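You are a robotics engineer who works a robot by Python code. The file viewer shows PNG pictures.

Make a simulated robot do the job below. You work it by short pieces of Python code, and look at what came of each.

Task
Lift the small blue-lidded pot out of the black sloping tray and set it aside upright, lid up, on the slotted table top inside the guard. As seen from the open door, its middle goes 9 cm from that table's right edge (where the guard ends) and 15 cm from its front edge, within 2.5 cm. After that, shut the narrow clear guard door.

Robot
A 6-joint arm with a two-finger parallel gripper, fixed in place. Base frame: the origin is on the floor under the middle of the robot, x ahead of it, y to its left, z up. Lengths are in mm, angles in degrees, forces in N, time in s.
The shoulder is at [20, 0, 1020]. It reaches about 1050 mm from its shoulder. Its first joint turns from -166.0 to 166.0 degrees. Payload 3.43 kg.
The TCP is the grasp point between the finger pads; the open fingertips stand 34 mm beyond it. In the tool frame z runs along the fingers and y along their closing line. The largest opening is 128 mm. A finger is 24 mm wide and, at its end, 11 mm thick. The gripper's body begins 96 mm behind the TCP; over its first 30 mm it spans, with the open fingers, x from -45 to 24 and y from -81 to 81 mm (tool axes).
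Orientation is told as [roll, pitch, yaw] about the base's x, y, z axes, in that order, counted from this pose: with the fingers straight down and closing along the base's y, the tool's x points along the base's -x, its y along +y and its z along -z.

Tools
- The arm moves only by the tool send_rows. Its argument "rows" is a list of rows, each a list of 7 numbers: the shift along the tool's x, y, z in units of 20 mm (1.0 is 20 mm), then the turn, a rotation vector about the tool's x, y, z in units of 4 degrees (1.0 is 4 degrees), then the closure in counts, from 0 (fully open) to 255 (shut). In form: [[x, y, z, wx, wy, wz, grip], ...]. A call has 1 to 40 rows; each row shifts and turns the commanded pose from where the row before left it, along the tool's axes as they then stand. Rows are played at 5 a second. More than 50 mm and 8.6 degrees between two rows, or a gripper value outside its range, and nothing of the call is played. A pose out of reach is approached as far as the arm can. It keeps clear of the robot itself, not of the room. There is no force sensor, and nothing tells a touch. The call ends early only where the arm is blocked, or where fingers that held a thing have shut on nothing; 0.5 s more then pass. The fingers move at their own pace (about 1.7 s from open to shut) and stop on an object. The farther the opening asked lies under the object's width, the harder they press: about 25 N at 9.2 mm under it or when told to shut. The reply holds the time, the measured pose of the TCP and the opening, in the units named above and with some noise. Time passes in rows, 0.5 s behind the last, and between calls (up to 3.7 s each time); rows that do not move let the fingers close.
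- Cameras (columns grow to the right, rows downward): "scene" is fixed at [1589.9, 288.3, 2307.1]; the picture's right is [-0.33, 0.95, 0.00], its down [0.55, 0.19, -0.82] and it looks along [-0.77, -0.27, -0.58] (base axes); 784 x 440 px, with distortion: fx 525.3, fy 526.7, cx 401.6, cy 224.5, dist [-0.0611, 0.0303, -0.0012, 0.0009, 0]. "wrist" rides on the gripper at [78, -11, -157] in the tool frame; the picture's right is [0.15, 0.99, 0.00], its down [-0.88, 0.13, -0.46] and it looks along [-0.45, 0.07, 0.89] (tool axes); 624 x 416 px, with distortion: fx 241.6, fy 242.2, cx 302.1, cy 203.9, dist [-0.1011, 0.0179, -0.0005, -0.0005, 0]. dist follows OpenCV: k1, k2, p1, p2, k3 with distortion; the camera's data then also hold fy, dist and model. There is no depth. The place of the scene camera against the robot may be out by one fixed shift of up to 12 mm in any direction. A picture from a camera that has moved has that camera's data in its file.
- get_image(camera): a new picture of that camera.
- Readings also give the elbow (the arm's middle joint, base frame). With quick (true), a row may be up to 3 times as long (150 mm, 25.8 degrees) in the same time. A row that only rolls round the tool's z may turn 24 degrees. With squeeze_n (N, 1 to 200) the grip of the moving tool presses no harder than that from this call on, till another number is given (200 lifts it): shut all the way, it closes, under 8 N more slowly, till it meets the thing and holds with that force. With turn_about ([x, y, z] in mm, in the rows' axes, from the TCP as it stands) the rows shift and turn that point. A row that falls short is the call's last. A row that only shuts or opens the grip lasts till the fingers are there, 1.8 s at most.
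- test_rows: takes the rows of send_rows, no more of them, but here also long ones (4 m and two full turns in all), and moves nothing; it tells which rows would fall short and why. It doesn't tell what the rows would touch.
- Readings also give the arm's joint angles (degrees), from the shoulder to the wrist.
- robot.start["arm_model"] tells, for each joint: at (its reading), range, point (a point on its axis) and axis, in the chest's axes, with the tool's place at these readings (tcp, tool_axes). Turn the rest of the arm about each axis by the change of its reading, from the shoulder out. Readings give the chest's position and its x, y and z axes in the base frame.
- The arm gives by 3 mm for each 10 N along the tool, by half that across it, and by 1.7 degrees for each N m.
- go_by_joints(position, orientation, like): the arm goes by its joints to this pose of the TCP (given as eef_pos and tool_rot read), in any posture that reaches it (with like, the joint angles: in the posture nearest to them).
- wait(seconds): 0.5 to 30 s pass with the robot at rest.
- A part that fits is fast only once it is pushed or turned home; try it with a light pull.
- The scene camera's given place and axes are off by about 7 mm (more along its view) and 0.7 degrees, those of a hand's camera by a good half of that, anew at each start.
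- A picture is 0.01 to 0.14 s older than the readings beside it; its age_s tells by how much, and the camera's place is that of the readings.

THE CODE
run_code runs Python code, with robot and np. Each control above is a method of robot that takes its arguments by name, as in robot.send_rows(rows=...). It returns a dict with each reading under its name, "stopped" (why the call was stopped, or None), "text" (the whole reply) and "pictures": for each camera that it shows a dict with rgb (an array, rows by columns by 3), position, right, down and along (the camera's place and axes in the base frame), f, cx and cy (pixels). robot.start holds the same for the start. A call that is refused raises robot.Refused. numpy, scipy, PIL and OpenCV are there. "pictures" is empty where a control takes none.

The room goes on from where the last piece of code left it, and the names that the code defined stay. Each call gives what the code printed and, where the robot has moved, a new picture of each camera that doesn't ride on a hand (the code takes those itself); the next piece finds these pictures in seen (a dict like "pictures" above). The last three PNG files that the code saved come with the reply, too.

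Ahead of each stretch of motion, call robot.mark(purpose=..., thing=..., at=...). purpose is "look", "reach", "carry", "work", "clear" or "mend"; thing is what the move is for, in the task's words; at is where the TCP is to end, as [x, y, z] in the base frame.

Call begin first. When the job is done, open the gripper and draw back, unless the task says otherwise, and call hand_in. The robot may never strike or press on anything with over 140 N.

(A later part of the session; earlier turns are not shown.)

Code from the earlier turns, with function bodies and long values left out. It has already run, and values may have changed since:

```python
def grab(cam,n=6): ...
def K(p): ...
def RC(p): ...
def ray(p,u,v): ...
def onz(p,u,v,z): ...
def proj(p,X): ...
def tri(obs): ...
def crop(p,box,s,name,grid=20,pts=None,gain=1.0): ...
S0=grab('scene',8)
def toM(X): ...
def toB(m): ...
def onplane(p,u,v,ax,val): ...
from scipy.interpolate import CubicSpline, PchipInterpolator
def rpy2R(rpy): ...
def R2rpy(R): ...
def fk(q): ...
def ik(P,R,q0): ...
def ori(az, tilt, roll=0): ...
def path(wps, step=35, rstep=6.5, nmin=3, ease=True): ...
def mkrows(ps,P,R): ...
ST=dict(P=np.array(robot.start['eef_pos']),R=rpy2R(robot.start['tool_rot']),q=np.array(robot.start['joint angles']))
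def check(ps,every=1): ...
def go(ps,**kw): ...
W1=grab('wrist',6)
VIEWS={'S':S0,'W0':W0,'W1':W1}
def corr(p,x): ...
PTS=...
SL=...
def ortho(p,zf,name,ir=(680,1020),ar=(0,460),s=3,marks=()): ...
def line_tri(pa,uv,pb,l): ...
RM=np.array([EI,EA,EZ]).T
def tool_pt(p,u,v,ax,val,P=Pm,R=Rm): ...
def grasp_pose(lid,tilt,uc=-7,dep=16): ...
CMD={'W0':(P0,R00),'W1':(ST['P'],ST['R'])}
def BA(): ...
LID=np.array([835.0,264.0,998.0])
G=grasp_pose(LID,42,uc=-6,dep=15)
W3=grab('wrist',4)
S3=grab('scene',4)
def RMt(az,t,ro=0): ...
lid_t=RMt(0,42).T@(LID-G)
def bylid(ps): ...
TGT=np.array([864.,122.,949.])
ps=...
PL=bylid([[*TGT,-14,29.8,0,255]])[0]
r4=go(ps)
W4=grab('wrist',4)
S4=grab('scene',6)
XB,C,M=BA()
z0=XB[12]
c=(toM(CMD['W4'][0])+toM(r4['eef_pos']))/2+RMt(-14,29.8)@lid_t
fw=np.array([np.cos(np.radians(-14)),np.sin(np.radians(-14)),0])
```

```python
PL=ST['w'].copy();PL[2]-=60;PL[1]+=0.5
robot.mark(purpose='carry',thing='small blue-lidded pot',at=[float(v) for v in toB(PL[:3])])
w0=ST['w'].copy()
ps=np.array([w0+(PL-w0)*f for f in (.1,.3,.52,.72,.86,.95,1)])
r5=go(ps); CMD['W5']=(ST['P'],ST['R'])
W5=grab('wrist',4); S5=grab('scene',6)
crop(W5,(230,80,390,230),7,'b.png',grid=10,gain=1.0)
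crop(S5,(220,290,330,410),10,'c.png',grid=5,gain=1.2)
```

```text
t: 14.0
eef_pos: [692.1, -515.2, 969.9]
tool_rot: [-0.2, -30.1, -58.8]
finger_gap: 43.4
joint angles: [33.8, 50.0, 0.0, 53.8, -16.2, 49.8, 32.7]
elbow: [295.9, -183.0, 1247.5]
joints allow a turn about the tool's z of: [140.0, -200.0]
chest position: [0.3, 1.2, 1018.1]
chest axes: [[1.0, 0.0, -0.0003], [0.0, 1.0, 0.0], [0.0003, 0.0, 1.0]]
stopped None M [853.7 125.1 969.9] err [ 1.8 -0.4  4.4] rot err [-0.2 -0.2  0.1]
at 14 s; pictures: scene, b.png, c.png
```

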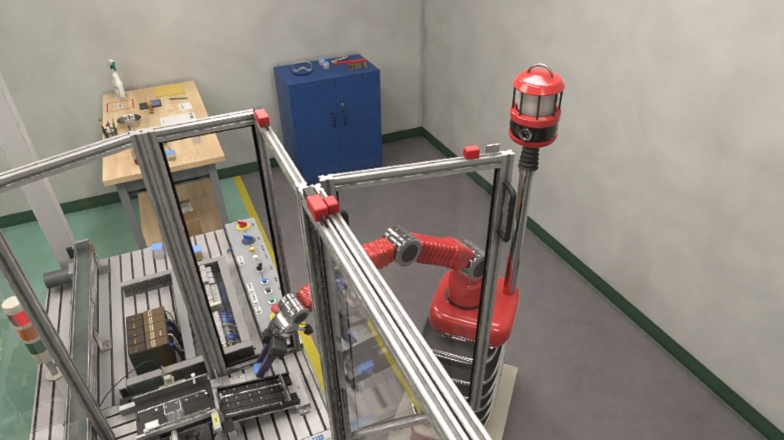

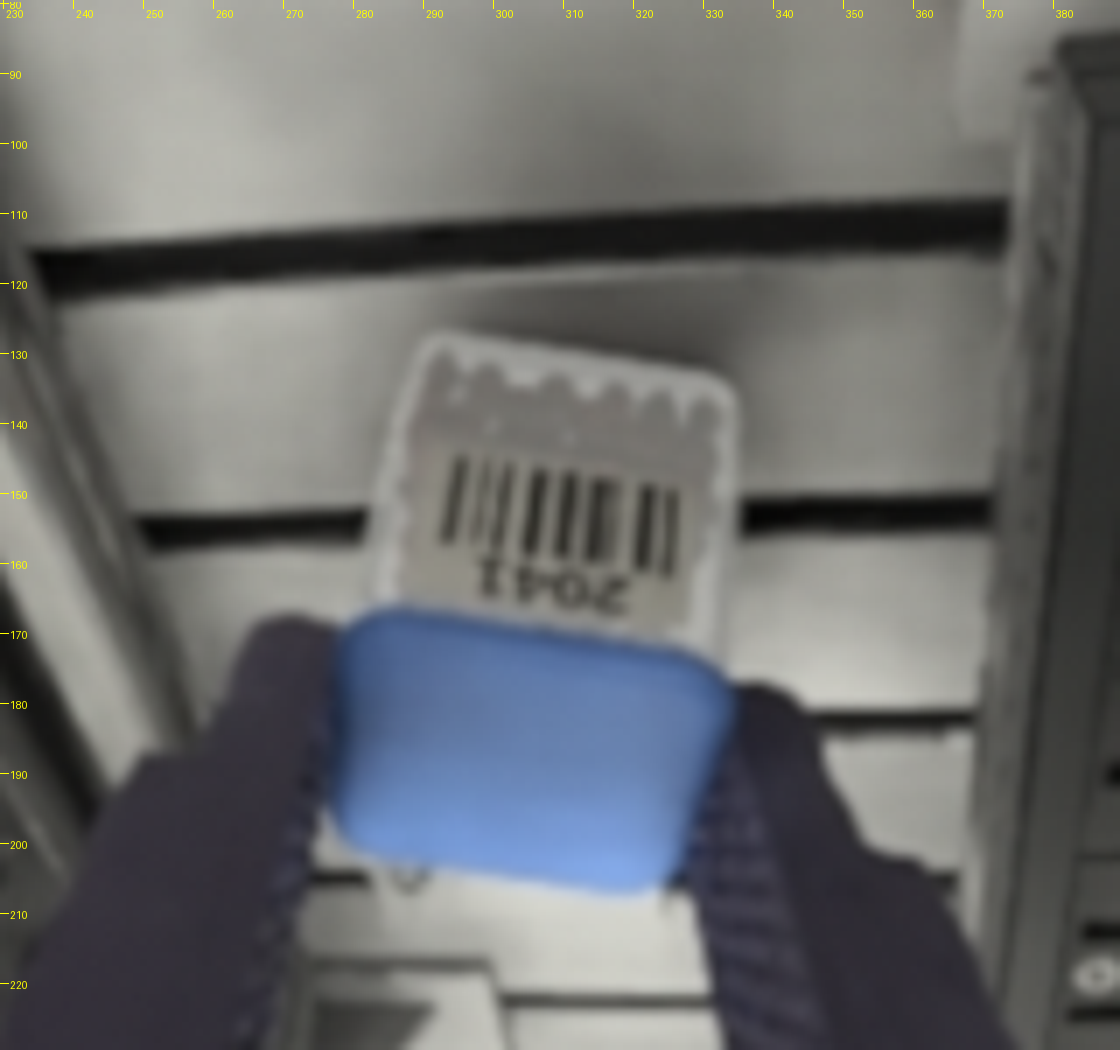

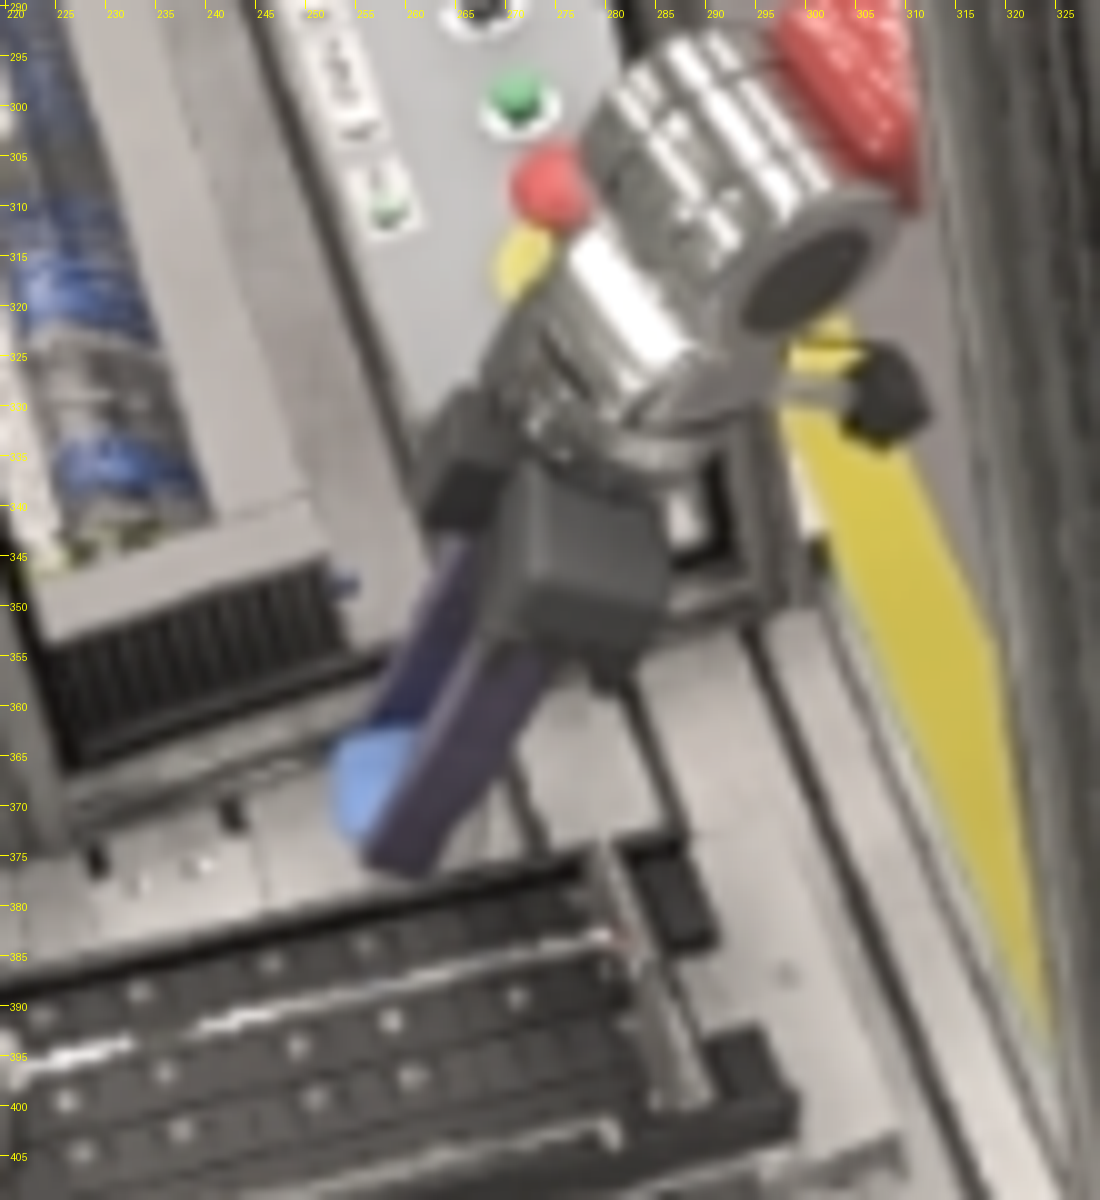

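```python
crop(S0,(285,160,365,240),12,'a.png',grid=5)
crop(S0,(450,130,530,250),10,'b.png',grid=5)
crop(W1,(420,0,624,200),6,'c.png',grid=10,gain=1.3)
X,e=tri([(C['W0'],385,241),(C['S'],469.5,406)]);print(toM(X),e)
print('free stile inner edge',[line_tri(C['S'],uv,C['W0'],[(385,241),(405,282)]) for uv in [(495,170),(483,282),(470,400)]])
print('bottom rail',[line_tri(C['W0'],uv,C['S'],[(356,429),(422,413)]) for uv in [(305,271.5),(385,241)]])
for z in (1780,1790,1800):
    print(z,'door top',onplane(C['S'],318,176,2,z),onplane(C['S'],514,153,2,z),'topR',onplane(C['S'],253,108,2,z),'topL',onplane(C['S'],305,182,2,z))
```

```text
[305.1 514.2 902.4] [1.1626037881874287, 1.1626037881875357]
free stile inner edge [array([ 308.9,  509.9, 1743.4]), array([ 307.9,  512.4, 1419.9]), array([306.6, 516.8, 937.5])]
bottom rail [array([541.6, 463.1, 912.3]), array([305.2, 504.7, 913.1])]
1780 door top [ 682.5  428.9 1780. ] [ 269.7  518.2 1780. ] topR [ 726.    24.5 1780. ] topL [ 713.1  440.1 1780. ]
1790 door top [ 687.   445.8 1790. ] [ 281.9  533.5 1790. ] topR [ 729.7   49.  1790. ] topL [ 717.   456.8 1790. ]
1800 door top [ 691.5  462.7 1800. ] [ 294.2  548.7 1800. ] topR [ 733.4   73.5 1800. ] topL [ 720.9  473.5 1800. ]
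at 14 s; pictures: a.png, b.png, c.png
```

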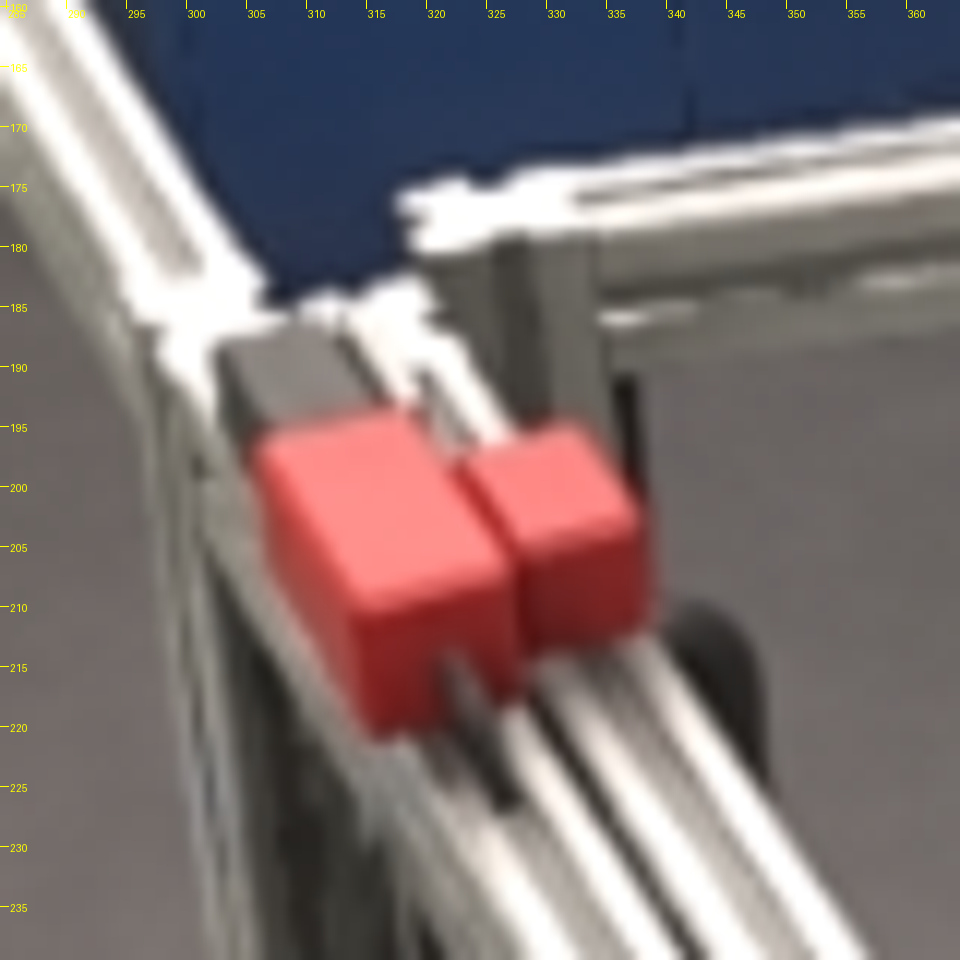

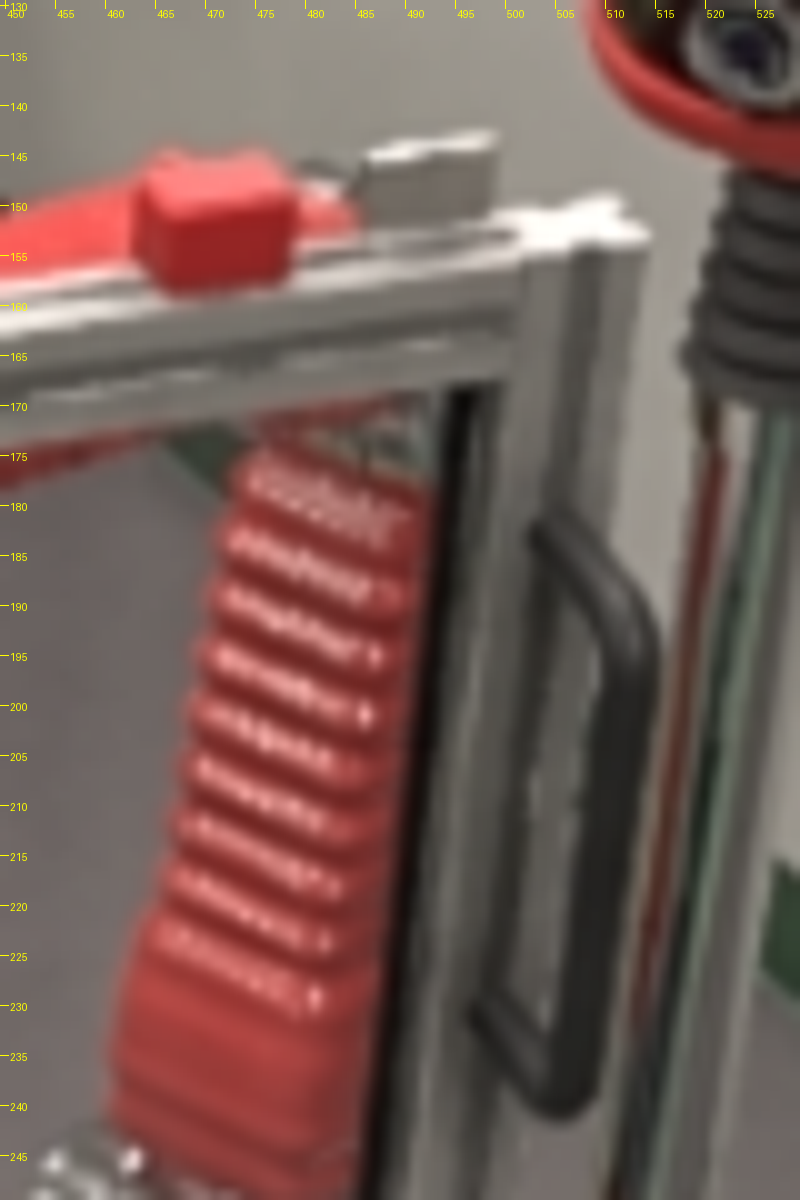

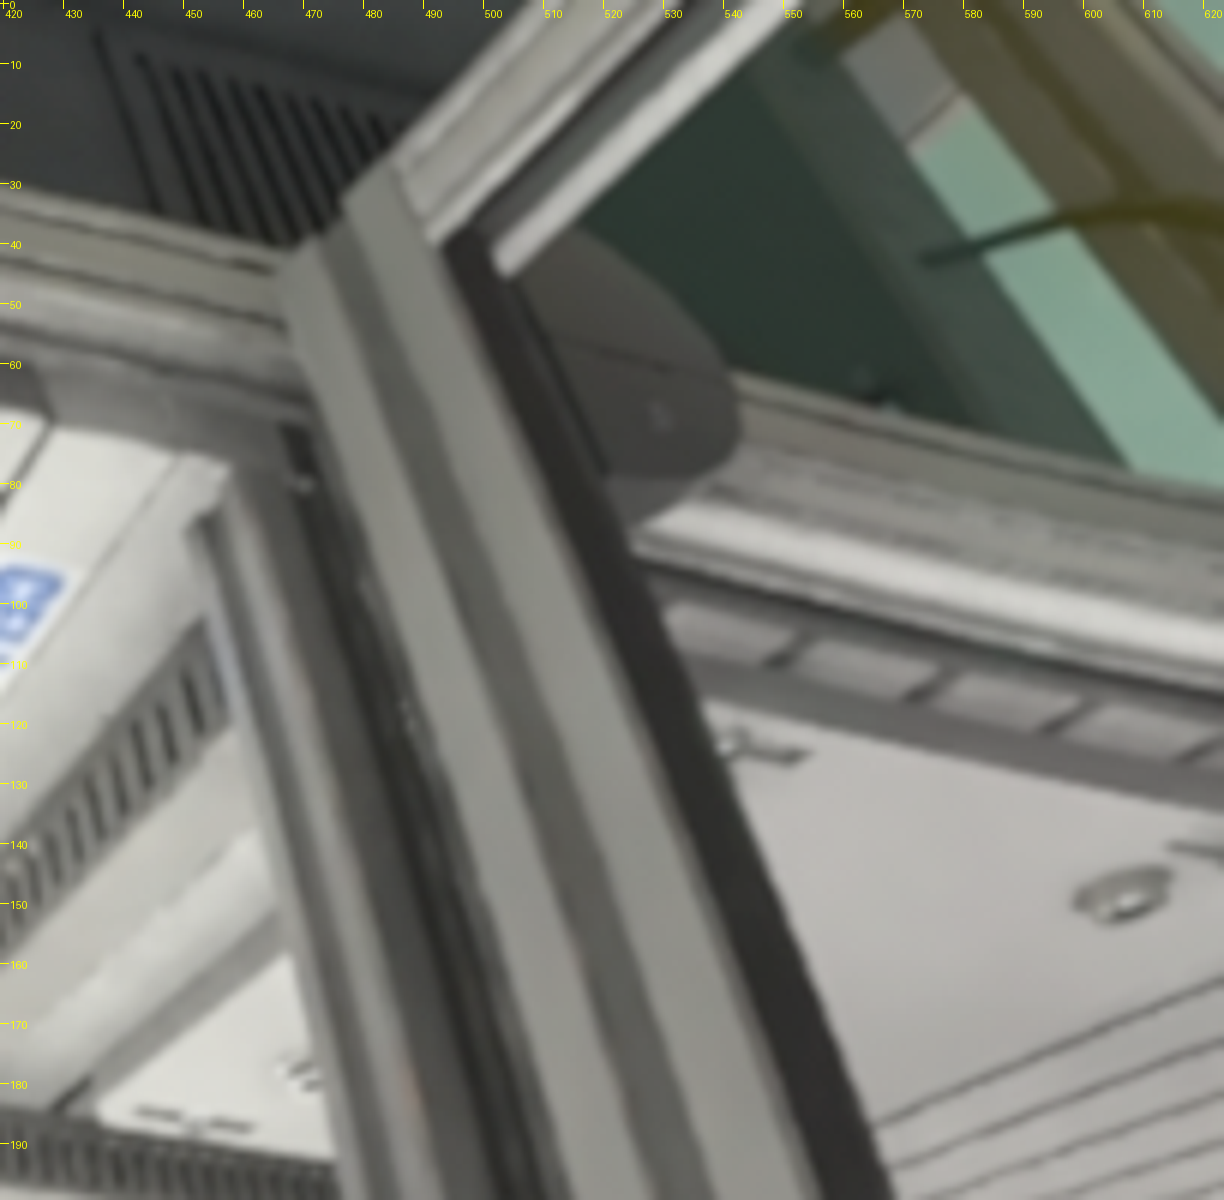

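```python
for z in (1782,1787):
    print(z,{n:onplane(C['S'],u,v,2,z)[:2] for n,(u,v) in dict(hin=(317.5,175.5),hout=(319.5,180.5),fin=(511,149.3),fout=(514.5,153.3),nb=(319.5,182.5),nb2=(339,213),nb3=(385,280),nb4=(491,439),fr=(306,182),fr2=(270,128),frin=(294.5,184)).items()})
print('hinge stile inner face',[line_tri(C['S'],(317.5,175.5),C['W1'],[(465.5,46),(515,198)])], [onplane(C['W1'],u,v,2,z) for u,v,z in [(465.5,45,882),(484,27,882),(492,40,912),(504,45,912),(553,0,912)]])
print('mast',[onz(C['S'],510,292,z) for z in (800,850)])
HG=np.array([682.,459.]);FO=np.array([276.,526.]);DL=np.linalg.norm(FO-HG);PHI0=np.degrees(np.arctan2(-(FO-HG)[0],-(FO-HG)[1]));print(DL,PHI0)
def dn(phi):
    f=np.radians(phi);return np.array([-np.sin(f),-np.cos(f),0]),np.array([-np.cos(f),np.sin(f),0])
TIP=np.array([[x,y,z] for x in (-11,11) for y,z in ((-7,33),(7,33),(-11,27),(11,27))],float)
def push_pose(phi,az,tilt,z=1200,gap=0,rad=None):
    rad=DL-18 if rad is None else rad
    d,n=dn(phi);R=RMt(az,tilt);pts=TIP@R.T;h=pts@n
    wgt=np.exp(-(h-h.min())/2);c=(pts*wgt[:,None]).sum(0)/wgt.sum()
    P=np.r_[HG,z]+d*(rad-c@d)+n*(gap-h.min())
    return np.r_[P,az,tilt,0,255]
def boxpts(x,y,z,n=5): return np.array([[a,b,c] for a in np.linspace(*x,3) for b in np.linspace(*y,n) for c in np.linspace(*z,n)])
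def handpts(g):
    h=(255-g)/255*64
    return np.vstack([boxpts((-12,12),(-h-11,h+11),(-20,33)),boxpts((-12,12),(-h-16,h+16),(-96,-20)),boxpts((-45,24),(-70,70),(-160,-96),7),boxpts((55,100),(-35,15),(-180,-140)),boxpts((-50,50),(-60,60),(-300,-160))])
def door_clear(x,phi):
    d,n=dn(phi);p=handpts(x[6])@RMt(*x[3:6]).T+x[:3]-np.r_[HG,0]
    u=p@d;v=p@n
    return np.hypot(np.maximum(0,np.maximum(-u,u-DL)),np.maximum(0,np.maximum(v,-30-v))).min()
w0=ST['w'].copy()
rel=w0.copy();rel[2]+=2.5;rel[6]=138
zt=RMt(*w0[3:6])[:,2]
pre=push_pose(PHI0,-35,42,gap=28);print(pre)
wp=[rel,[*(rel[:3]-55*zt),-14,29.8,0,138],[740,185,1110,-15,31,0,170],[480,245,1185,-20,35,0,255],[265,345,1200,-26,38,0,255],[190,480,1200,-31,40,0,255],[205,568,1200,-34,42,0,255],pre]
psA=path(wp,step=36);print(len(psA))
print(np.array([door_clear(x,PHI0) for x in psA]))
check(np.vstack([rel,rel,psA]),2)
```

```text
1782 {'hin': array([683.7, 429.9]), 'hout': array([686.2, 450.4]), 'fin': array([267.9, 504.2]), 'fout': array([271.9, 522.9]), 'nb': array([688.6, 457.8]), 'nb2': array([690.3, 574.9]), 'nb3': array([689.1, 775.5]), 'nb4': array([ 691.1, 1069.9]), 'fr': array([712.1, 444.3]), 'fr2': array([716.2, 167.1]), 'frin': array([734.7, 441.8])}
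1787 {'hin': array([686. , 438.4]), 'hout': array([688.5, 458.7]), 'fin': array([274.1, 512. ]), 'fout': array([278.1, 530.5]), 'nb': array([690.8, 466. ]), 'nb2': array([692.5, 582. ]), 'nb3': array([691.3, 780.7]), 'nb4': array([ 693.3, 1072.3]), 'fr': array([714. , 452.7]), 'fr2': array([718.1, 178.1]), 'frin': array([736.5, 450.2])}
hinge stile inner face [array([ 686.3,  439.7, 1787.8])] [array([682.1, 431.5, 882. ]), array([657.1, 438. , 882. ]), array([654.7, 437.4, 912. ]), array([656.4, 454.7, 912. ]), array([608.4, 464.1, 912. ])]
mast [array([-98.7, 167.1, 800. ]), array([-42.7, 171.1, 850. ])]
411.4911906711977 99.37075891479687
[ 282.1  574.9 1200.   -35.    42.     0.   255. ]
31
[198.3 195.7 191.  180.4 166.9 154.9 147.5 142.7 138.7 135.4 132.2 128.5
 123.8 117.6 109.7 101.8  99.9  93.5  83.   77.1  68.7  56.2  46.9  59.4
  59.6  48.3  49.2  50.7  31.3  23.   25.9]
0 [851.9 125.5 968.  -14.   29.8   0.  138. ] q [ 33.9  50.2  53.7 -16.   49.8  32.6] e0.0 elb [ 338.9   78.8 1243.6] wr [ 730.9  155.7 1185.8]
2 [846.4 126.3 979.2 -14.   29.8   0.  138. ] q [ 33.8  48.8  54.7 -16.   50.2  32.7] e0.0 elb [ 333.2   78.5 1251.8] wr [ 725.4  156.5 1197.1]
4 [ 815.1  136.6 1030.6  -14.    29.8    0.   139.1] q [ 32.4  41.9  59.6 -16.3  52.5  33.6] e0.0 elb [ 302.1   79.4 1289.3] wr [ 694.   166.9 1248.4]
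6 [ 773.2  166.1 1083.6  -14.5   30.4    0.   155.6] q [ 29.   34.7  64.4 -18.2  55.4  37.6] e0.0 elb [ 262.9   86.6 1324.3] wr [ 650.1  198.  1300. ]
8 [ 723.1  191.  1118.8  -15.2   31.2    0.   176.4] q [ 25.2  27.2  71.6 -20.9  56.6  42.8] e0.0 elb [ 218.4   88.7 1355.5] wr [ 597.5  225.2 1333.4]
10 [ 661.4  206.4 1144.2  -16.3   32.2    0.   202.8] q [ 21.2  18.6  81.  -24.1  57.1  49.1] e0.0 elb [ 164.5   81.5 1384.3] wr [ 533.   243.9 1356.6]
12 [ 592.2  219.4 1164.6  -17.6   33.3    0.   230.8] q [ 16.2  10.   90.1 -27.7  58.8  56.5] e0.0 elb [ 108.2   67.1 1405.1] wr [ 460.9  261.  1374.4]
14 [ 521.7  233.7 1179.2  -19.1   34.4    0.   250.8] q [  9.7   2.3  97.6 -31.2  62.2  64.8] e0.0 elb [  59.2   47.4 1416. ] wr [ 387.7  280.  1386.4]
16 [ 454.7  253.  1187.6  -20.6   35.4    0.   255. ] q [  1.6  -3.2 102.7 -34.3  67.3  73.9] e0.0 elb [  26.3   27.2 1419.6] wr [ 318.8  304.1 1392.4]
18 [ 384.8  277.6 1193.9  -22.2   36.3    0.   255. ] q [ -8.7  -6.8 105.8 -36.5  74.4  84. ] e0.0 elb [   8.9    9.  1420. ] wr [ 247.4  333.8 1396.3]
20 [ 318.1  308.  1198.3  -24.1   37.1    0.   255. ] q [-19.9  -7.3 106.1 -37.5  82.4  94.4] e0.0 elb [   8.6    4.9 1419.9] wr [ 179.8  369.8 1398.5]
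22 [ 264.7  345.3 1200.   -26.    38.     0.   255. ] q [-29.2  -4.2 103.  -37.3  89.3 103.5] e0.0 elb [  16.2   25.3 1419.9] wr [ 125.8  413.1 1397.8]
24 [ 219.2  400.  1200.   -28.2   38.8    0.   255. ] q [-36.7   3.1  95.5 -36.3  95.5 110.9] e0.0 elb [  22.1   75.5 1415.3] wr [  80.5  474.4 1395.5]
26 [ 190.9  467.7 1200.   -30.6   39.8    0.   255. ] q [-40.8  13.6  82.8 -35.8 101.4 114.7] e0.0 elb [  23.   146.9 1397.5] wr [  52.6  549.4 1392.9]
28 [ 196.8  547.1 1200.   -33.1   41.5    0.   255. ] q [-40.9  28.   62.6 -37.6 108.3 113. ] e0.0 elb [  29.   237.  1352.4] wr [  57.4  638.  1387.9]
30 [ 232.9  573.  1200.   -34.6   42.     0.   255. ] q [-37.9  34.7  52.1 -39.3 110.5 109. ] e0.0 elb [  45.4  272.8 1324.2] wr [  94.8  668.5 1386.5]
32 [ 282.1  574.9 1200.   -35.    42.     0.   255. ] q [-33.7  37.1  48.1 -40.5 109.3 104.8] e0.0 elb [  66.7  282.1 1313. ] wr [ 144.5  671.3 1386.5]
every row is in reach
at 14 s; pictures: scene
```

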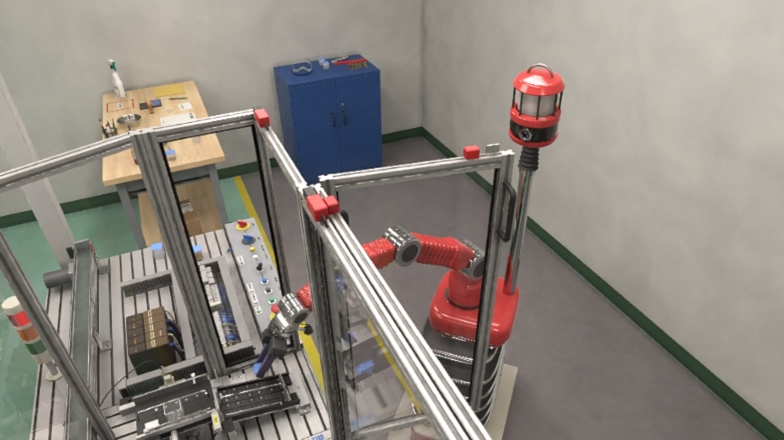

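```python
HG=np.array([688.,456.]);FO=np.array([275.,527.]);DL=np.linalg.norm(FO-HG);PHI0=np.degrees(np.arctan2(-(FO-HG)[0],-(FO-HG)[1]));print(DL,PHI0)
rel=ST['w'].copy();rel[6]=138
end=[690,195,1130,-15,32,0,170]
ps=np.vstack([rel,path([rel,[*(rel[:3]-55*zt),-14,29.8,0,138],[765,165,1088,-14.5,30.5,0,145],end],step=32)])
robot.mark(purpose='clear',thing='small blue-lidded pot',at=[float(v) for v in toB(end[:3])])
r6=go(ps); CMD['W6']=(ST['P'],ST['R'])
W6=grab('wrist',4); S6=grab('scene',6)
crop(W6,(0,0,624,416),2.2,'a.png',grid=40,gain=1.2)
crop(S6,(220,330,320,410),11,'c.png',grid=5,gain=1.2)
c6=corr(W6,XB[6:12])
def bluec(p,box):
    a=p['rgb'][box[1]:box[3],box[0]:box[2]].astype(int);m=(a[...,2]-a[...,0]>45)&(a[...,2]>150)
    v,u=np.nonzero(m);return u.mean()+box[0],v.mean()+box[1],len(u)
u,v=proj(c6,toB([864,122,948]))[0].astype(int)
bw=bluec(W6,(u-30,v-30,u+30,v+30));bs=bluec(S6,(245,355,280,385));print(bw,bs)
X,e=tri([(c6,*bw[:2]),(C['S'],*bs[:2])]);print('lid',toM(X),e)
ortho(c6,z0,'b.png',ar=(0,340),marks=[(864.5,123,25)])
```

```text
419.0584684742691 99.75453039785073
t: 17.1
eef_pos: [626.5, -350.0, 1132.1]
tool_rot: [0.1, -31.8, -60.2]
finger_gap: 42.3
joint angles: [23.5, 21.8, 0.0, 77.8, -22.3, 55.8, 45.2]
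elbow: [187.3, -75.5, 1375.1]
joints allow a turn about the tool's z of: [120.0, -210.0]
chest position: [0.3, 1.2, 1018.1]
chest axes: [[1.0, 0.0, -0.0003], [0.0, 1.0, 0.0], [0.0003, 0.0, 1.0]]
stopped None M [ 690.5  195.5 1132.1] err [0.5 0.5 2.1] rot err [ 0.1  0.2 -0.1]
(np.float64(285.38860103626945), np.float64(166.25129533678756), 386) (np.float64(260.4342105263158), np.float64(367.6907894736842), 152)
lid [863.7 123.4 947.2] [0.3893201894669718, 0.3893201894669541]
at 17 s; pictures: scene, a.png, c.png, b.png
```

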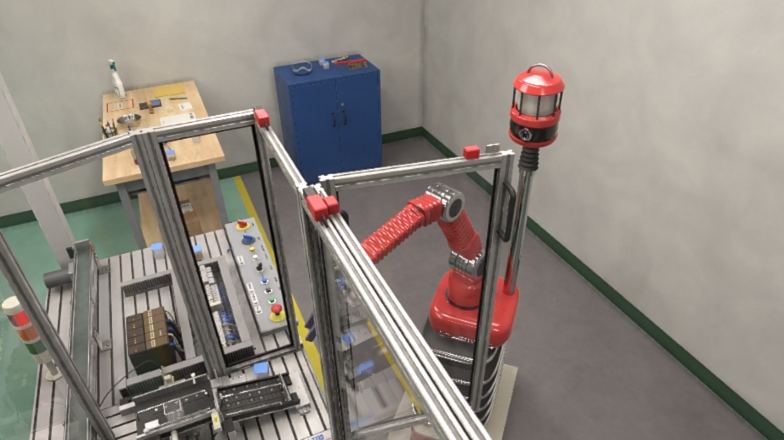

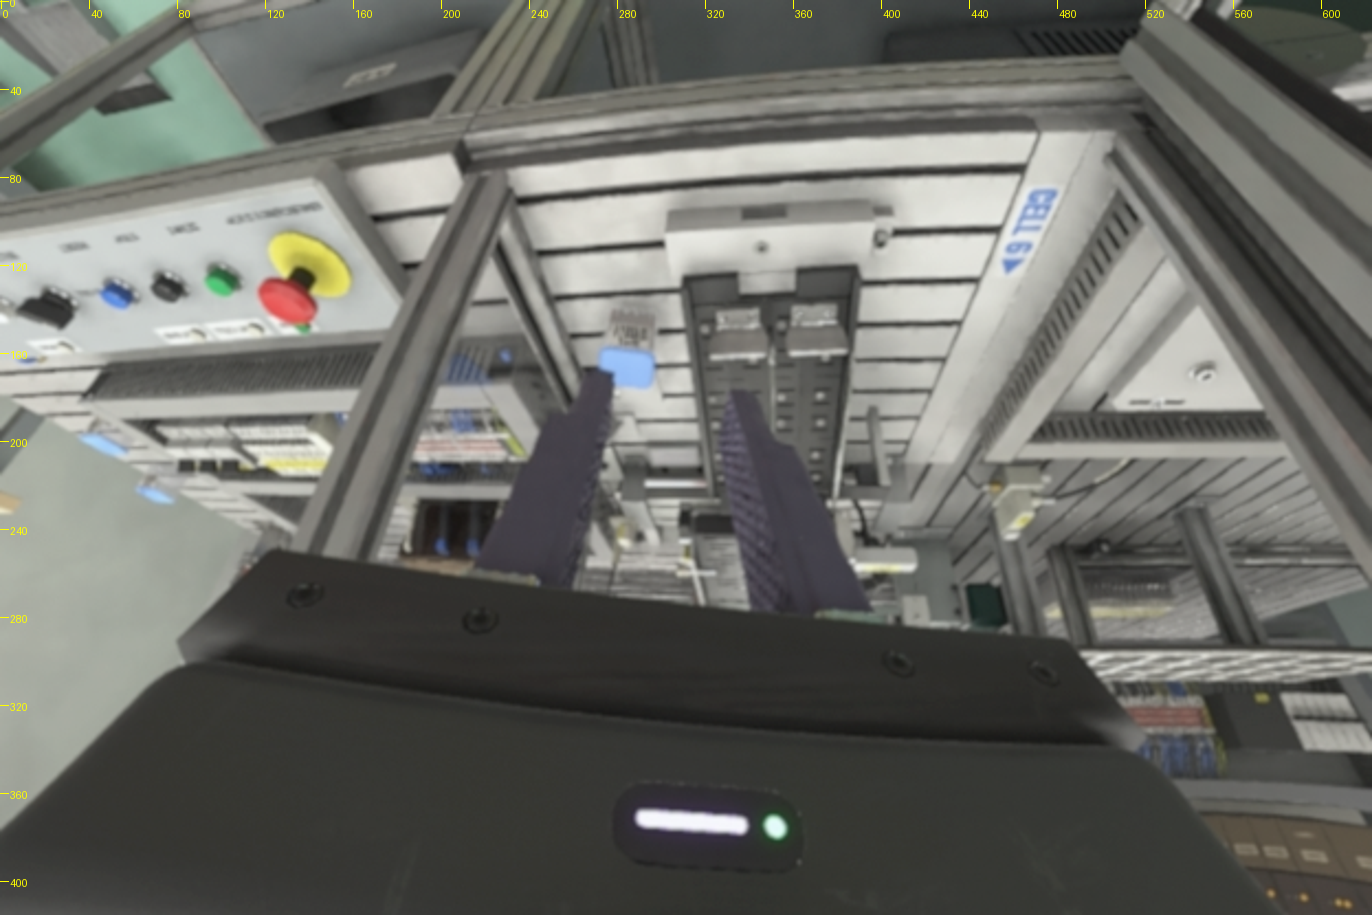

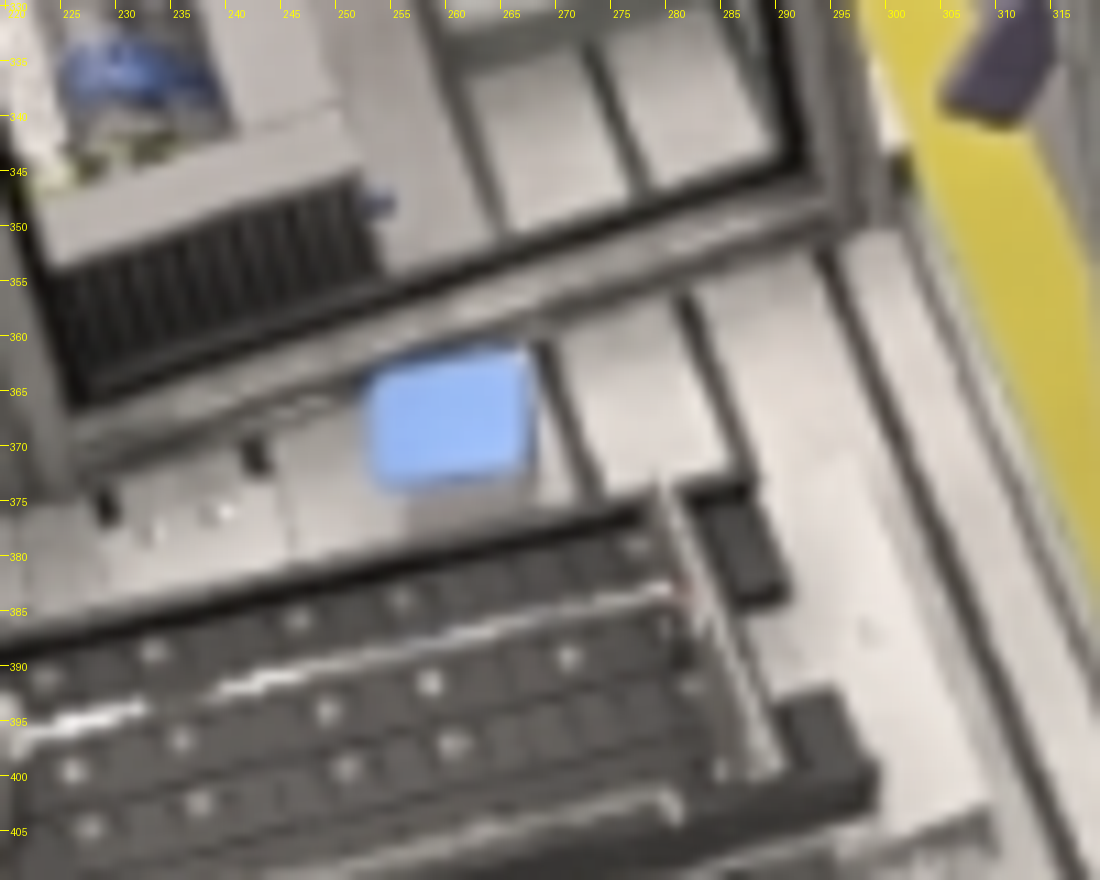

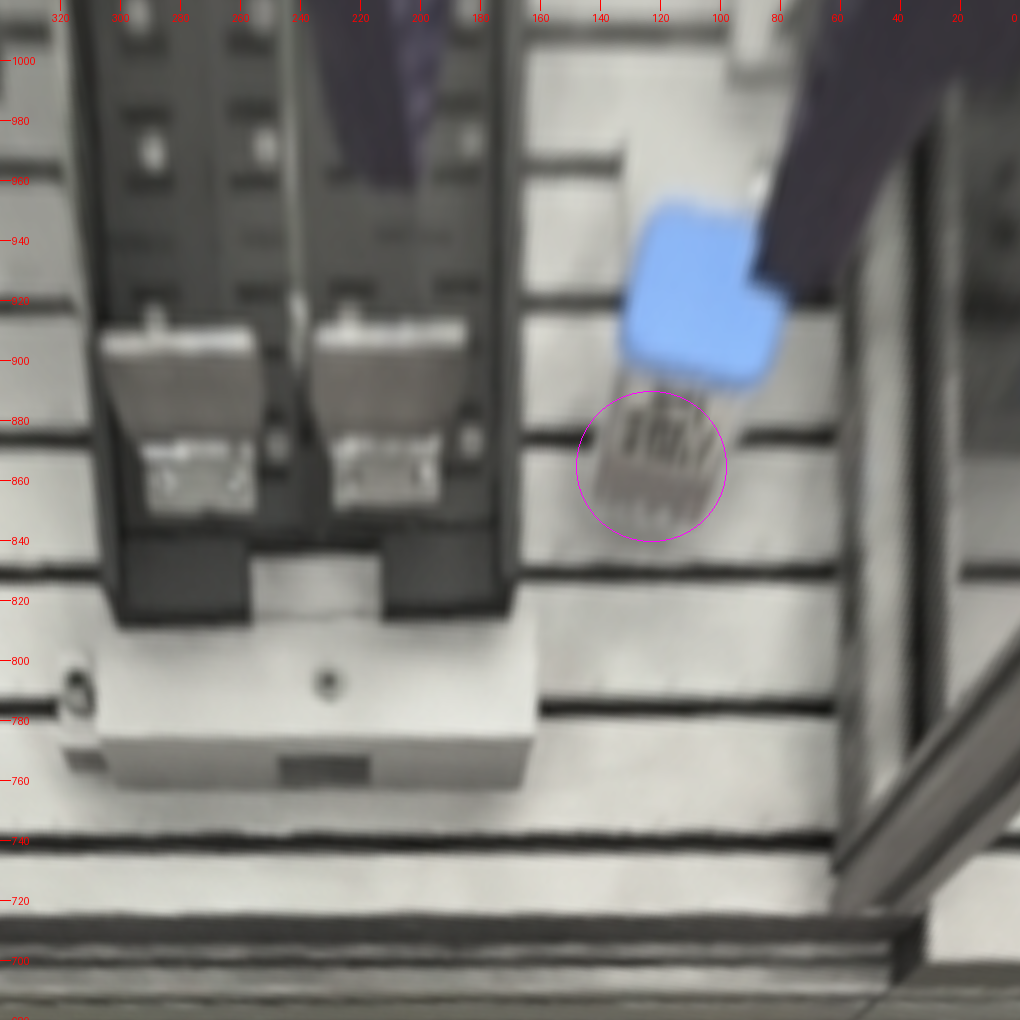

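```python
pre=push_pose(PHI0,-32,43,gap=20,rad=DL-16);print(pre)
wp=[ST['w'],[480,245,1185,-17,36,0,255],[275,345,1200,-21,39,0,255],[197,480,1200,-26,41,0,255],[212,566,1200,-30,43,0,255],pre]
psA=path(wp,step=36);print(len(psA))
print(np.array([door_clear(x,PHI0) for x in psA]))
def azf(phi): return np.interp(phi,[0,30,60,100],[0,-12,-24,-32])
def tlf(phi): return np.interp(phi,[0,60,100],[52,44,43])
phis=np.arange(PHI0,-1,-8.3)
psB=np.array([push_pose(f,azf(f),tlf(f),rad=DL-16) for f in phis])
check(np.vstack([psA,psB]),2)
```

```text
[ 276.9  567.5 1200.   -32.    43.     0.   255. ]
24
[147.9 147.9 146.8 143.9 139.8 134.7 128.9 122.4 115.5 111.1 101.2  90.3
  82.1  71.7  57.7  45.6  54.8  56.2  41.1  40.8  43.9  27.4  15.5  18.2]
0 [ 678.5  196.5 1134.   -15.1   32.2    0.   176.8] q [ 23.   20.3  80.1 -23.1  55.2  46.2] e0.0 elb [ 176.2   80.7 1379.4] wr [ 549.2  231.3 1346.3]
2 [ 621.2  206.5 1152.9  -15.5   33.4    0.   209.6] q [ 19.3  12.5  88.6 -26.1  55.5  51.6] e0.0 elb [ 125.9   69.1 1400. ] wr [ 488.   243.4 1362.5]
4 [ 556.6  222.1 1171.   -16.1   34.7    0.   239.6] q [ 13.7   4.8  96.  -29.6  57.9  58.6] e0.0 elb [  75.9   52.9 1413.3] wr [ 419.5  261.7 1377.5]
6 [ 493.   240.9 1183.4  -16.8   35.8    0.   254.5] q [  6.6  -1.4 101.6 -33.   61.8  66.5] e0.0 elb [  37.    33.7 1418.9] wr [ 352.5  283.4 1387. ]
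8 [ 427.9  262.8 1190.4  -17.7   36.8    0.   255. ] q [ -2.2  -6.1 105.9 -36.   67.3  75.4] e0.0 elb [  11.5   12.9 1420. ] wr [ 284.8  308.5 1391.5]
10 [ 361.2  290.2 1196.1  -18.8   37.7    0.   255. ] q [-13.   -8.6 107.8 -38.1  74.7  85.2] e0.0 elb [   2.7   -2.  1419.5] wr [ 216.   339.7 1394.8]
12 [ 301.5  323.8 1199.5  -20.2   38.5    0.   255. ] q [-23.7  -7.7 106.8 -38.9  82.2  94.8] e0.0 elb [   8.4    2.4 1419.8] wr [ 154.7  377.7 1395.8]
14 [ 254.4  366.1 1200.   -21.8   39.4    0.   255. ] q [-32.2  -3.2 102.5 -38.8  88.4 102.8] e0.0 elb [  17.2   32.5 1419.6] wr [ 106.5  425.2 1394. ]
16 [ 212.1  426.1 1200.   -23.9   40.2    0.   255. ] q [-38.9   5.3  93.4 -38.   94.6 109.2] e0.0 elb [  21.3   91.  1412.6] wr [  64.   491.8 1391.8]
18 [ 197.3  492.6 1200.   -26.5   41.3    0.   255. ] q [-41.3  16.1  79.9 -38.1 100.  111.4] e0.0 elb [  23.   163.7 1391.2] wr [  49.2  566.4 1388.7]
20 [ 209.9  564.7 1200.   -29.7   43.     0.   255. ] q [-40.7  30.2  59.9 -40.1 107.  109.2] e0.0 elb [  31.  249. 1344.] wr [  61.4  649.5 1383.7]
22 [ 260.8  567.4 1200.   -31.7   43.     0.   255. ] q [-36.   32.9  55.5 -41.  106.5 105.9] e0.0 elb [  52.5  261.9 1332.3] wr [ 115.2  657.3 1383.6]
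24 [ 273.5  547.7 1200.   -32.    43.     0.   255. ] q [-34.5  29.7  60.7 -40.9 104.2 106.3] e0.0 elb [  55.3  243.2 1345.9] wr [ 128.2  638.3 1383.6]
26 [ 267.7  430.1 1200.   -28.6   43.4    0.   255. ] q [-33.3   9.5  89.5 -41.3  94.8 108.5] e0.0 elb [  34.6  118.2 1405.9] wr [ 116.3  512.7 1382.3]
28 [ 295.6  316.1 1200.   -25.3   43.8    0.   255. ] q [-26.5  -6.6 107.8 -43.5  86.6 102.7] e0.0 elb [  11.4    9.3 1420. ] wr [ 138.5  390.4 1381.1]
30 [ 353.6  214.8 1200.   -20.    45.3    0.   255. ] q [-11.5 -18.6 119.1 -46.3  73.1  88.1] e0.0 elb [ -36.1  -59.7 1409.9] wr [ 185.8  275.8 1376.4]
32 [ 437.1  133.5 1200.   -13.3   47.6    0.   255. ] q [ 11.5 -21.7 122.4 -43.4  51.6  66.2] e0.0 elb [ -78.3  -45.8 1404.7] wr [ 256.9  176.2 1369.4]
34 [ 539.8   78.3 1200.    -6.7   49.8    0.   255. ] q [ 30.7 -13.3 116.8 -30.6  32.5  40.5] e0.0 elb [ -38.     1.8 1416.5] wr [ 349.5  100.7 1362.1]
36 [ 654.1   53.  1200.    -0.1   52.     0.   255. ] q [ 40.1   0.9 103.8  -9.8  23.8  12.1] e0.0 elb [  59.2   18.8 1417.4] wr [ 456.4   53.2 1354.6]
every row is in reach
at 17 s; pictures: scene
```

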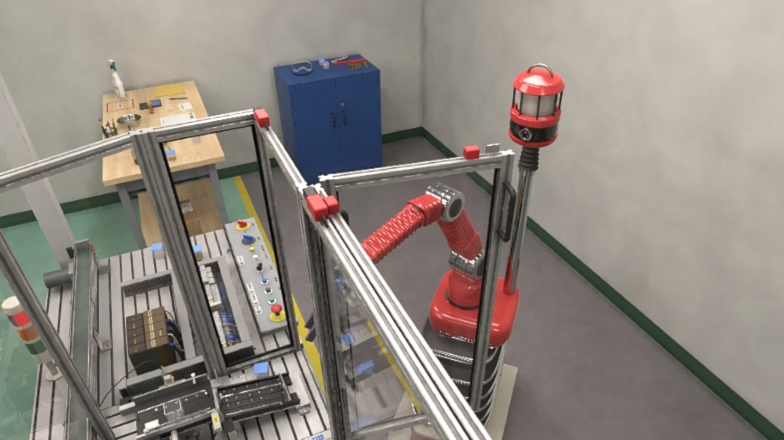

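```python
pre=push_pose(PHI0,-32,43,gap=22,rad=DL-16)
wp=[ST['w'],[480,245,1185,-17,36,0,255],[275,345,1200,-21,39,0,255],[197,480,1200,-26,41,0,255],[215,574,1200,-30,43,0,255],pre]
psA=path(wp,step=36)
print(np.array([door_clear(x,PHI0) for x in psA]))
robot.mark(purpose='reach',thing='narrow clear guard door',at=[float(v) for v in toB(pre[:3])])
r7=go(psA); CMD['W7']=(ST['P'],ST['R'])
W7=grab('wrist',4); S7=grab('scene',6); c7=corr(W7,XB[6:12])
def doorpts(phi,zs):
    d,n=dn(phi)
    return toB(np.array([np.r_[HG,z]+d*u+n*v for z in zs for u,v in ((DL,0),(DL-25,0),(DL,-21))]))
crop(W7,(0,0,624,416),2.2,'a.png',grid=40,gain=1.2,pts=proj(c7,doorpts(PHI0,np.arange(880,1260,30))))
crop(S7,(420,130,580,440),3.5,'c.png',grid=10,gain=1.2,pts=proj(C['S'],doorpts(PHI0,np.arange(885,1790,100))))
```

```text
[147.9 147.9 146.8 143.8 139.7 134.5 128.6 122.  115.2 110.4 100.4  89.7
  81.2  70.4  55.9  45.5  57.1  53.8  39.9  41.   46.   30.8  19.8  20.2]
t: 22.4
eef_pos: [602.4, 204.6, 1199.2]
tool_rot: [0.0, -42.9, -76.9]
finger_gap: 0.0
joint angles: [-34.3, 34.3, 0.0, 53.2, -41.4, 106.2, 104.2]
elbow: [234.0, 145.1, 1326.4]
joints allow a turn about the tool's z of: [60.0, -270.0]
chest position: [0.3, 1.3, 1018.1]
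chest axes: [[1.0, 0.0, -0.0004], [0.0, 1.0, -0.0001], [0.0004, 0.0001, 1.0]]
stopped None M [ 281.3  570.6 1199.2] err [ 4.1  1.2 -0.8] rot err [0.1 0.1 0.1]
at 22 s; pictures: scene, a.png, c.png
```

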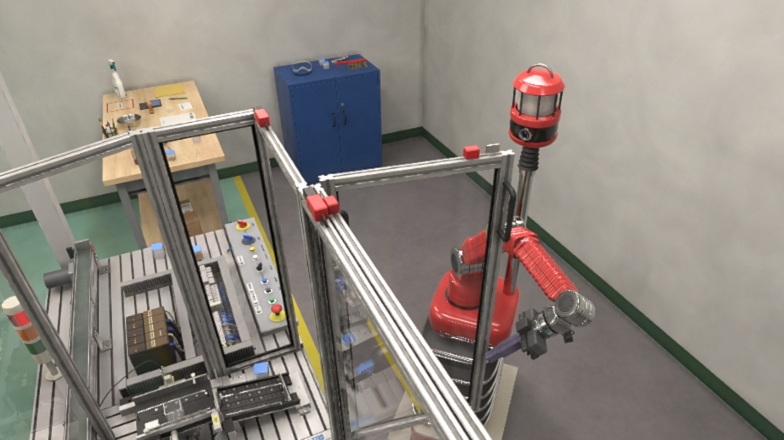

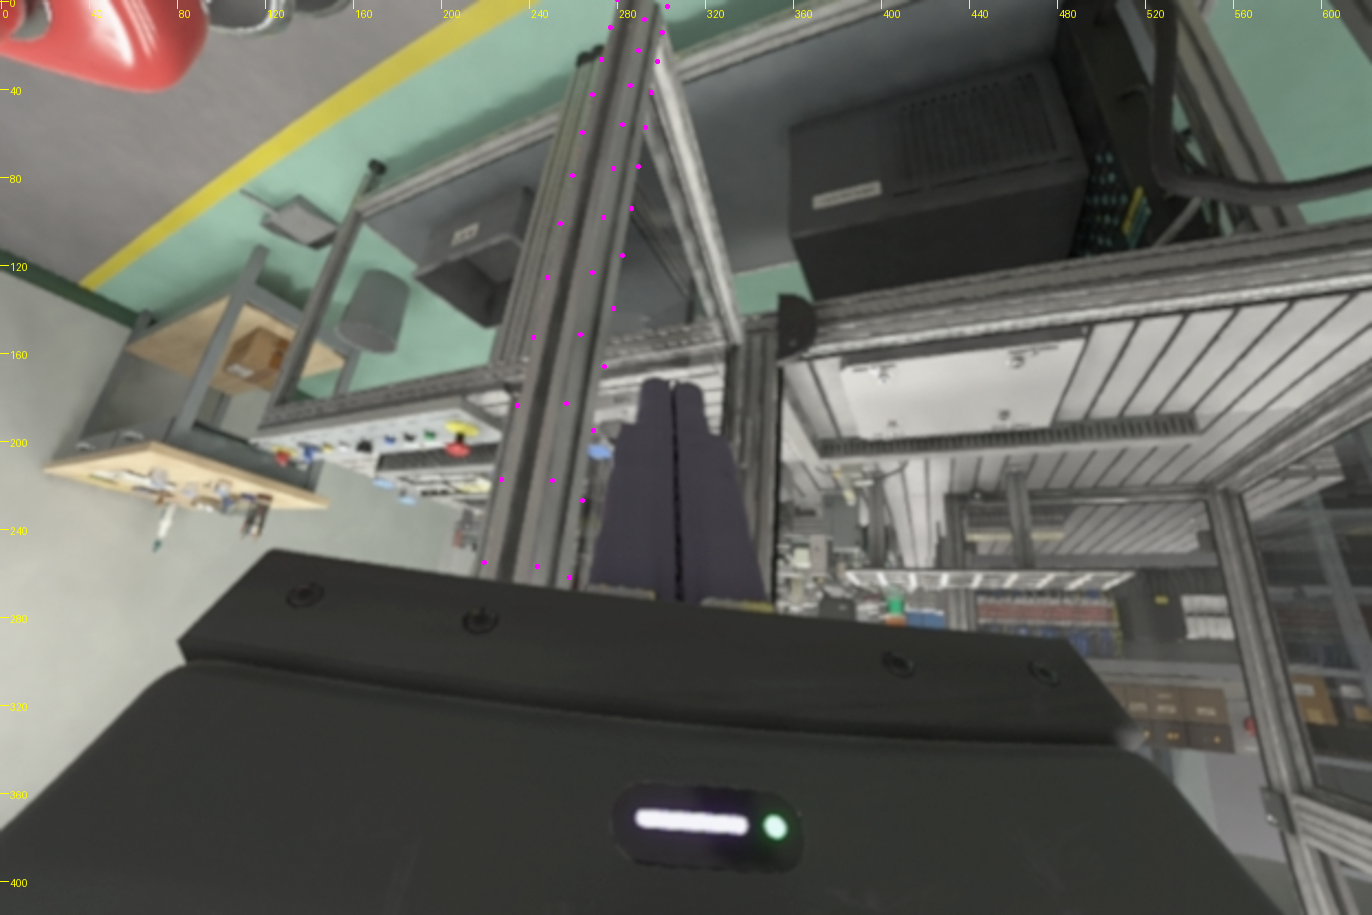

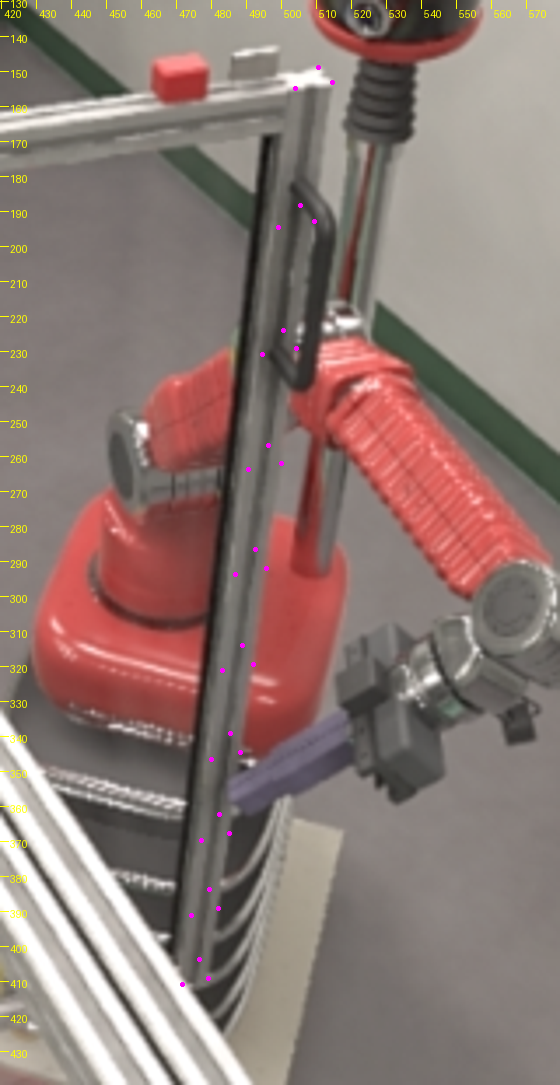

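```python
azf=PchipInterpolator([-5,0,30,60,100,110],[0,0,-11,-23,-32,-32]);tlf=PchipInterpolator([-5,0,30,60,100,110],[47,47,40,40,43,43])
v=np.r_[1.2,1.6,1.6,2.0,2.6,3.3,np.full(19,3.8),3.4,2.9,2.3,1.7,1.1,.6]
f0=PHI0+np.degrees(22/403)
phis=f0-(f0-4)*np.cumsum(v)/v.sum()
psB=np.array([push_pose(f,float(azf(f)),float(tlf(f)),rad=DL-14.5) for f in phis])
check(psB,4)
robot.mark(purpose='work',thing='narrow clear guard door',at=[float(x) for x in toB(push_pose(0,0,47,rad=DL-14.5)[:3])])
r8=go(psB); CMD['W8']=(ST['P'],ST['R'])
W8=grab('wrist',4); S8=grab('scene',6); c8=corr(W8,XB[6:12])
crop(W8,(0,0,624,416),2.2,'a.png',grid=40,gain=1.2,pts=proj(c8,doorpts(4,np.arange(880,1260,30))))
crop(S8,(240,90,360,230),8,'c.png',grid=10,gain=1.0,pts=proj(C['S'],np.vstack([doorpts(4,[1785]),doorpts(0,[1785])])))
```

```text
0 [ 274.8  561.1 1200.   -32.    43.     0.   255. ] q [-34.6  32.3  56.5 -41.1 105.5 105.3] e0.0 elb [  57.6  257.7 1334.9] wr [ 129.6  651.9 1383.6]
4 [ 266.2  505.1 1200.   -31.6   42.8    0.   255. ] q [-34.5  22.   72.3 -40.2 100.9 108.6] e0.0 elb [  47.3  197.9 1374.1] wr [ 121.   594.6 1384.2]
8 [ 271.4  397.7 1200.   -28.6   41.3    0.   255. ] q [-31.3   4.7  94.5 -39.7  92.7 107.3] e0.0 elb [  30.5   85.6 1413.4] wr [ 125.8  477.  1388.5]
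12 [ 305.3  292.  1200.   -23.9   40.     0.   255. ] q [-22.1 -10.2 109.7 -40.4  83.4  96.9] e0.0 elb [   1.2  -13.7 1418.8] wr [ 157.7  357.4 1392.1]
16 [ 365.1  199.4 1200.   -18.4   40.     0.   255. ] q [ -4.8 -19.5 117.5 -39.4  69.9  78.2] e0.0 elb [ -48.2  -57.8 1408.5] wr [ 212.   250.3 1392.3]
20 [ 446.9  125.5 1200.   -11.7   40.     0.   255. ] q [ 17.5 -19.1 117.2 -30.6  53.1  51.5] e0.0 elb [ -68.7  -27.8 1409.2] wr [ 289.   158.3 1392.3]
24 [ 544.1   75.4 1200.    -4.7   43.     0.   255. ] q [ 33.3 -10.7 111.3 -17.8  38.8  26.2] e0.0 elb [ -20.4    7.9 1418.5] wr [ 373.3   89.3 1383.4]
28 [ 615.7   56.3 1200.    -0.7   46.3    0.   255. ] q [ 39.1  -2.6 104.8  -9.1  31.9  12.3] e0.0 elb [  35.4   17.1 1419.4] wr [ 434.2   58.6 1373.3]
30 [ 627.9   54.4 1200.    -0.4   46.7    0.   255. ] q [ 39.6  -1.  103.3  -8.   31.5  10.8] e0.0 elb [  46.2   17.9 1418.6] wr [ 445.4   55.6 1372.3]
every row is in reach
t: 28.8
eef_pos: [482.9, -405.9, 1200.8]
tool_rot: [-0.1, -46.7, -45.1]
finger_gap: 0.0
joint angles: [39.6, -1.1, 0.0, 103.1, -7.8, 31.7, 10.4]
elbow: [44.0, -20.2, 1419.0]
joints allow a turn about the tool's z of: [160.0, -180.0]
chest position: [0.1, 1.2, 1018.1]
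chest axes: [[1.0, 0.0, -0.0002], [0.0, 1.0, 0.0], [0.0002, 0.0, 1.0]]
stopped None M [ 628.5   54.4 1200.8] err [0.6 0.  0.8] rot err [-0.1 -0.   0.2]
at 29 s; pictures: scene, a.png, c.png
```

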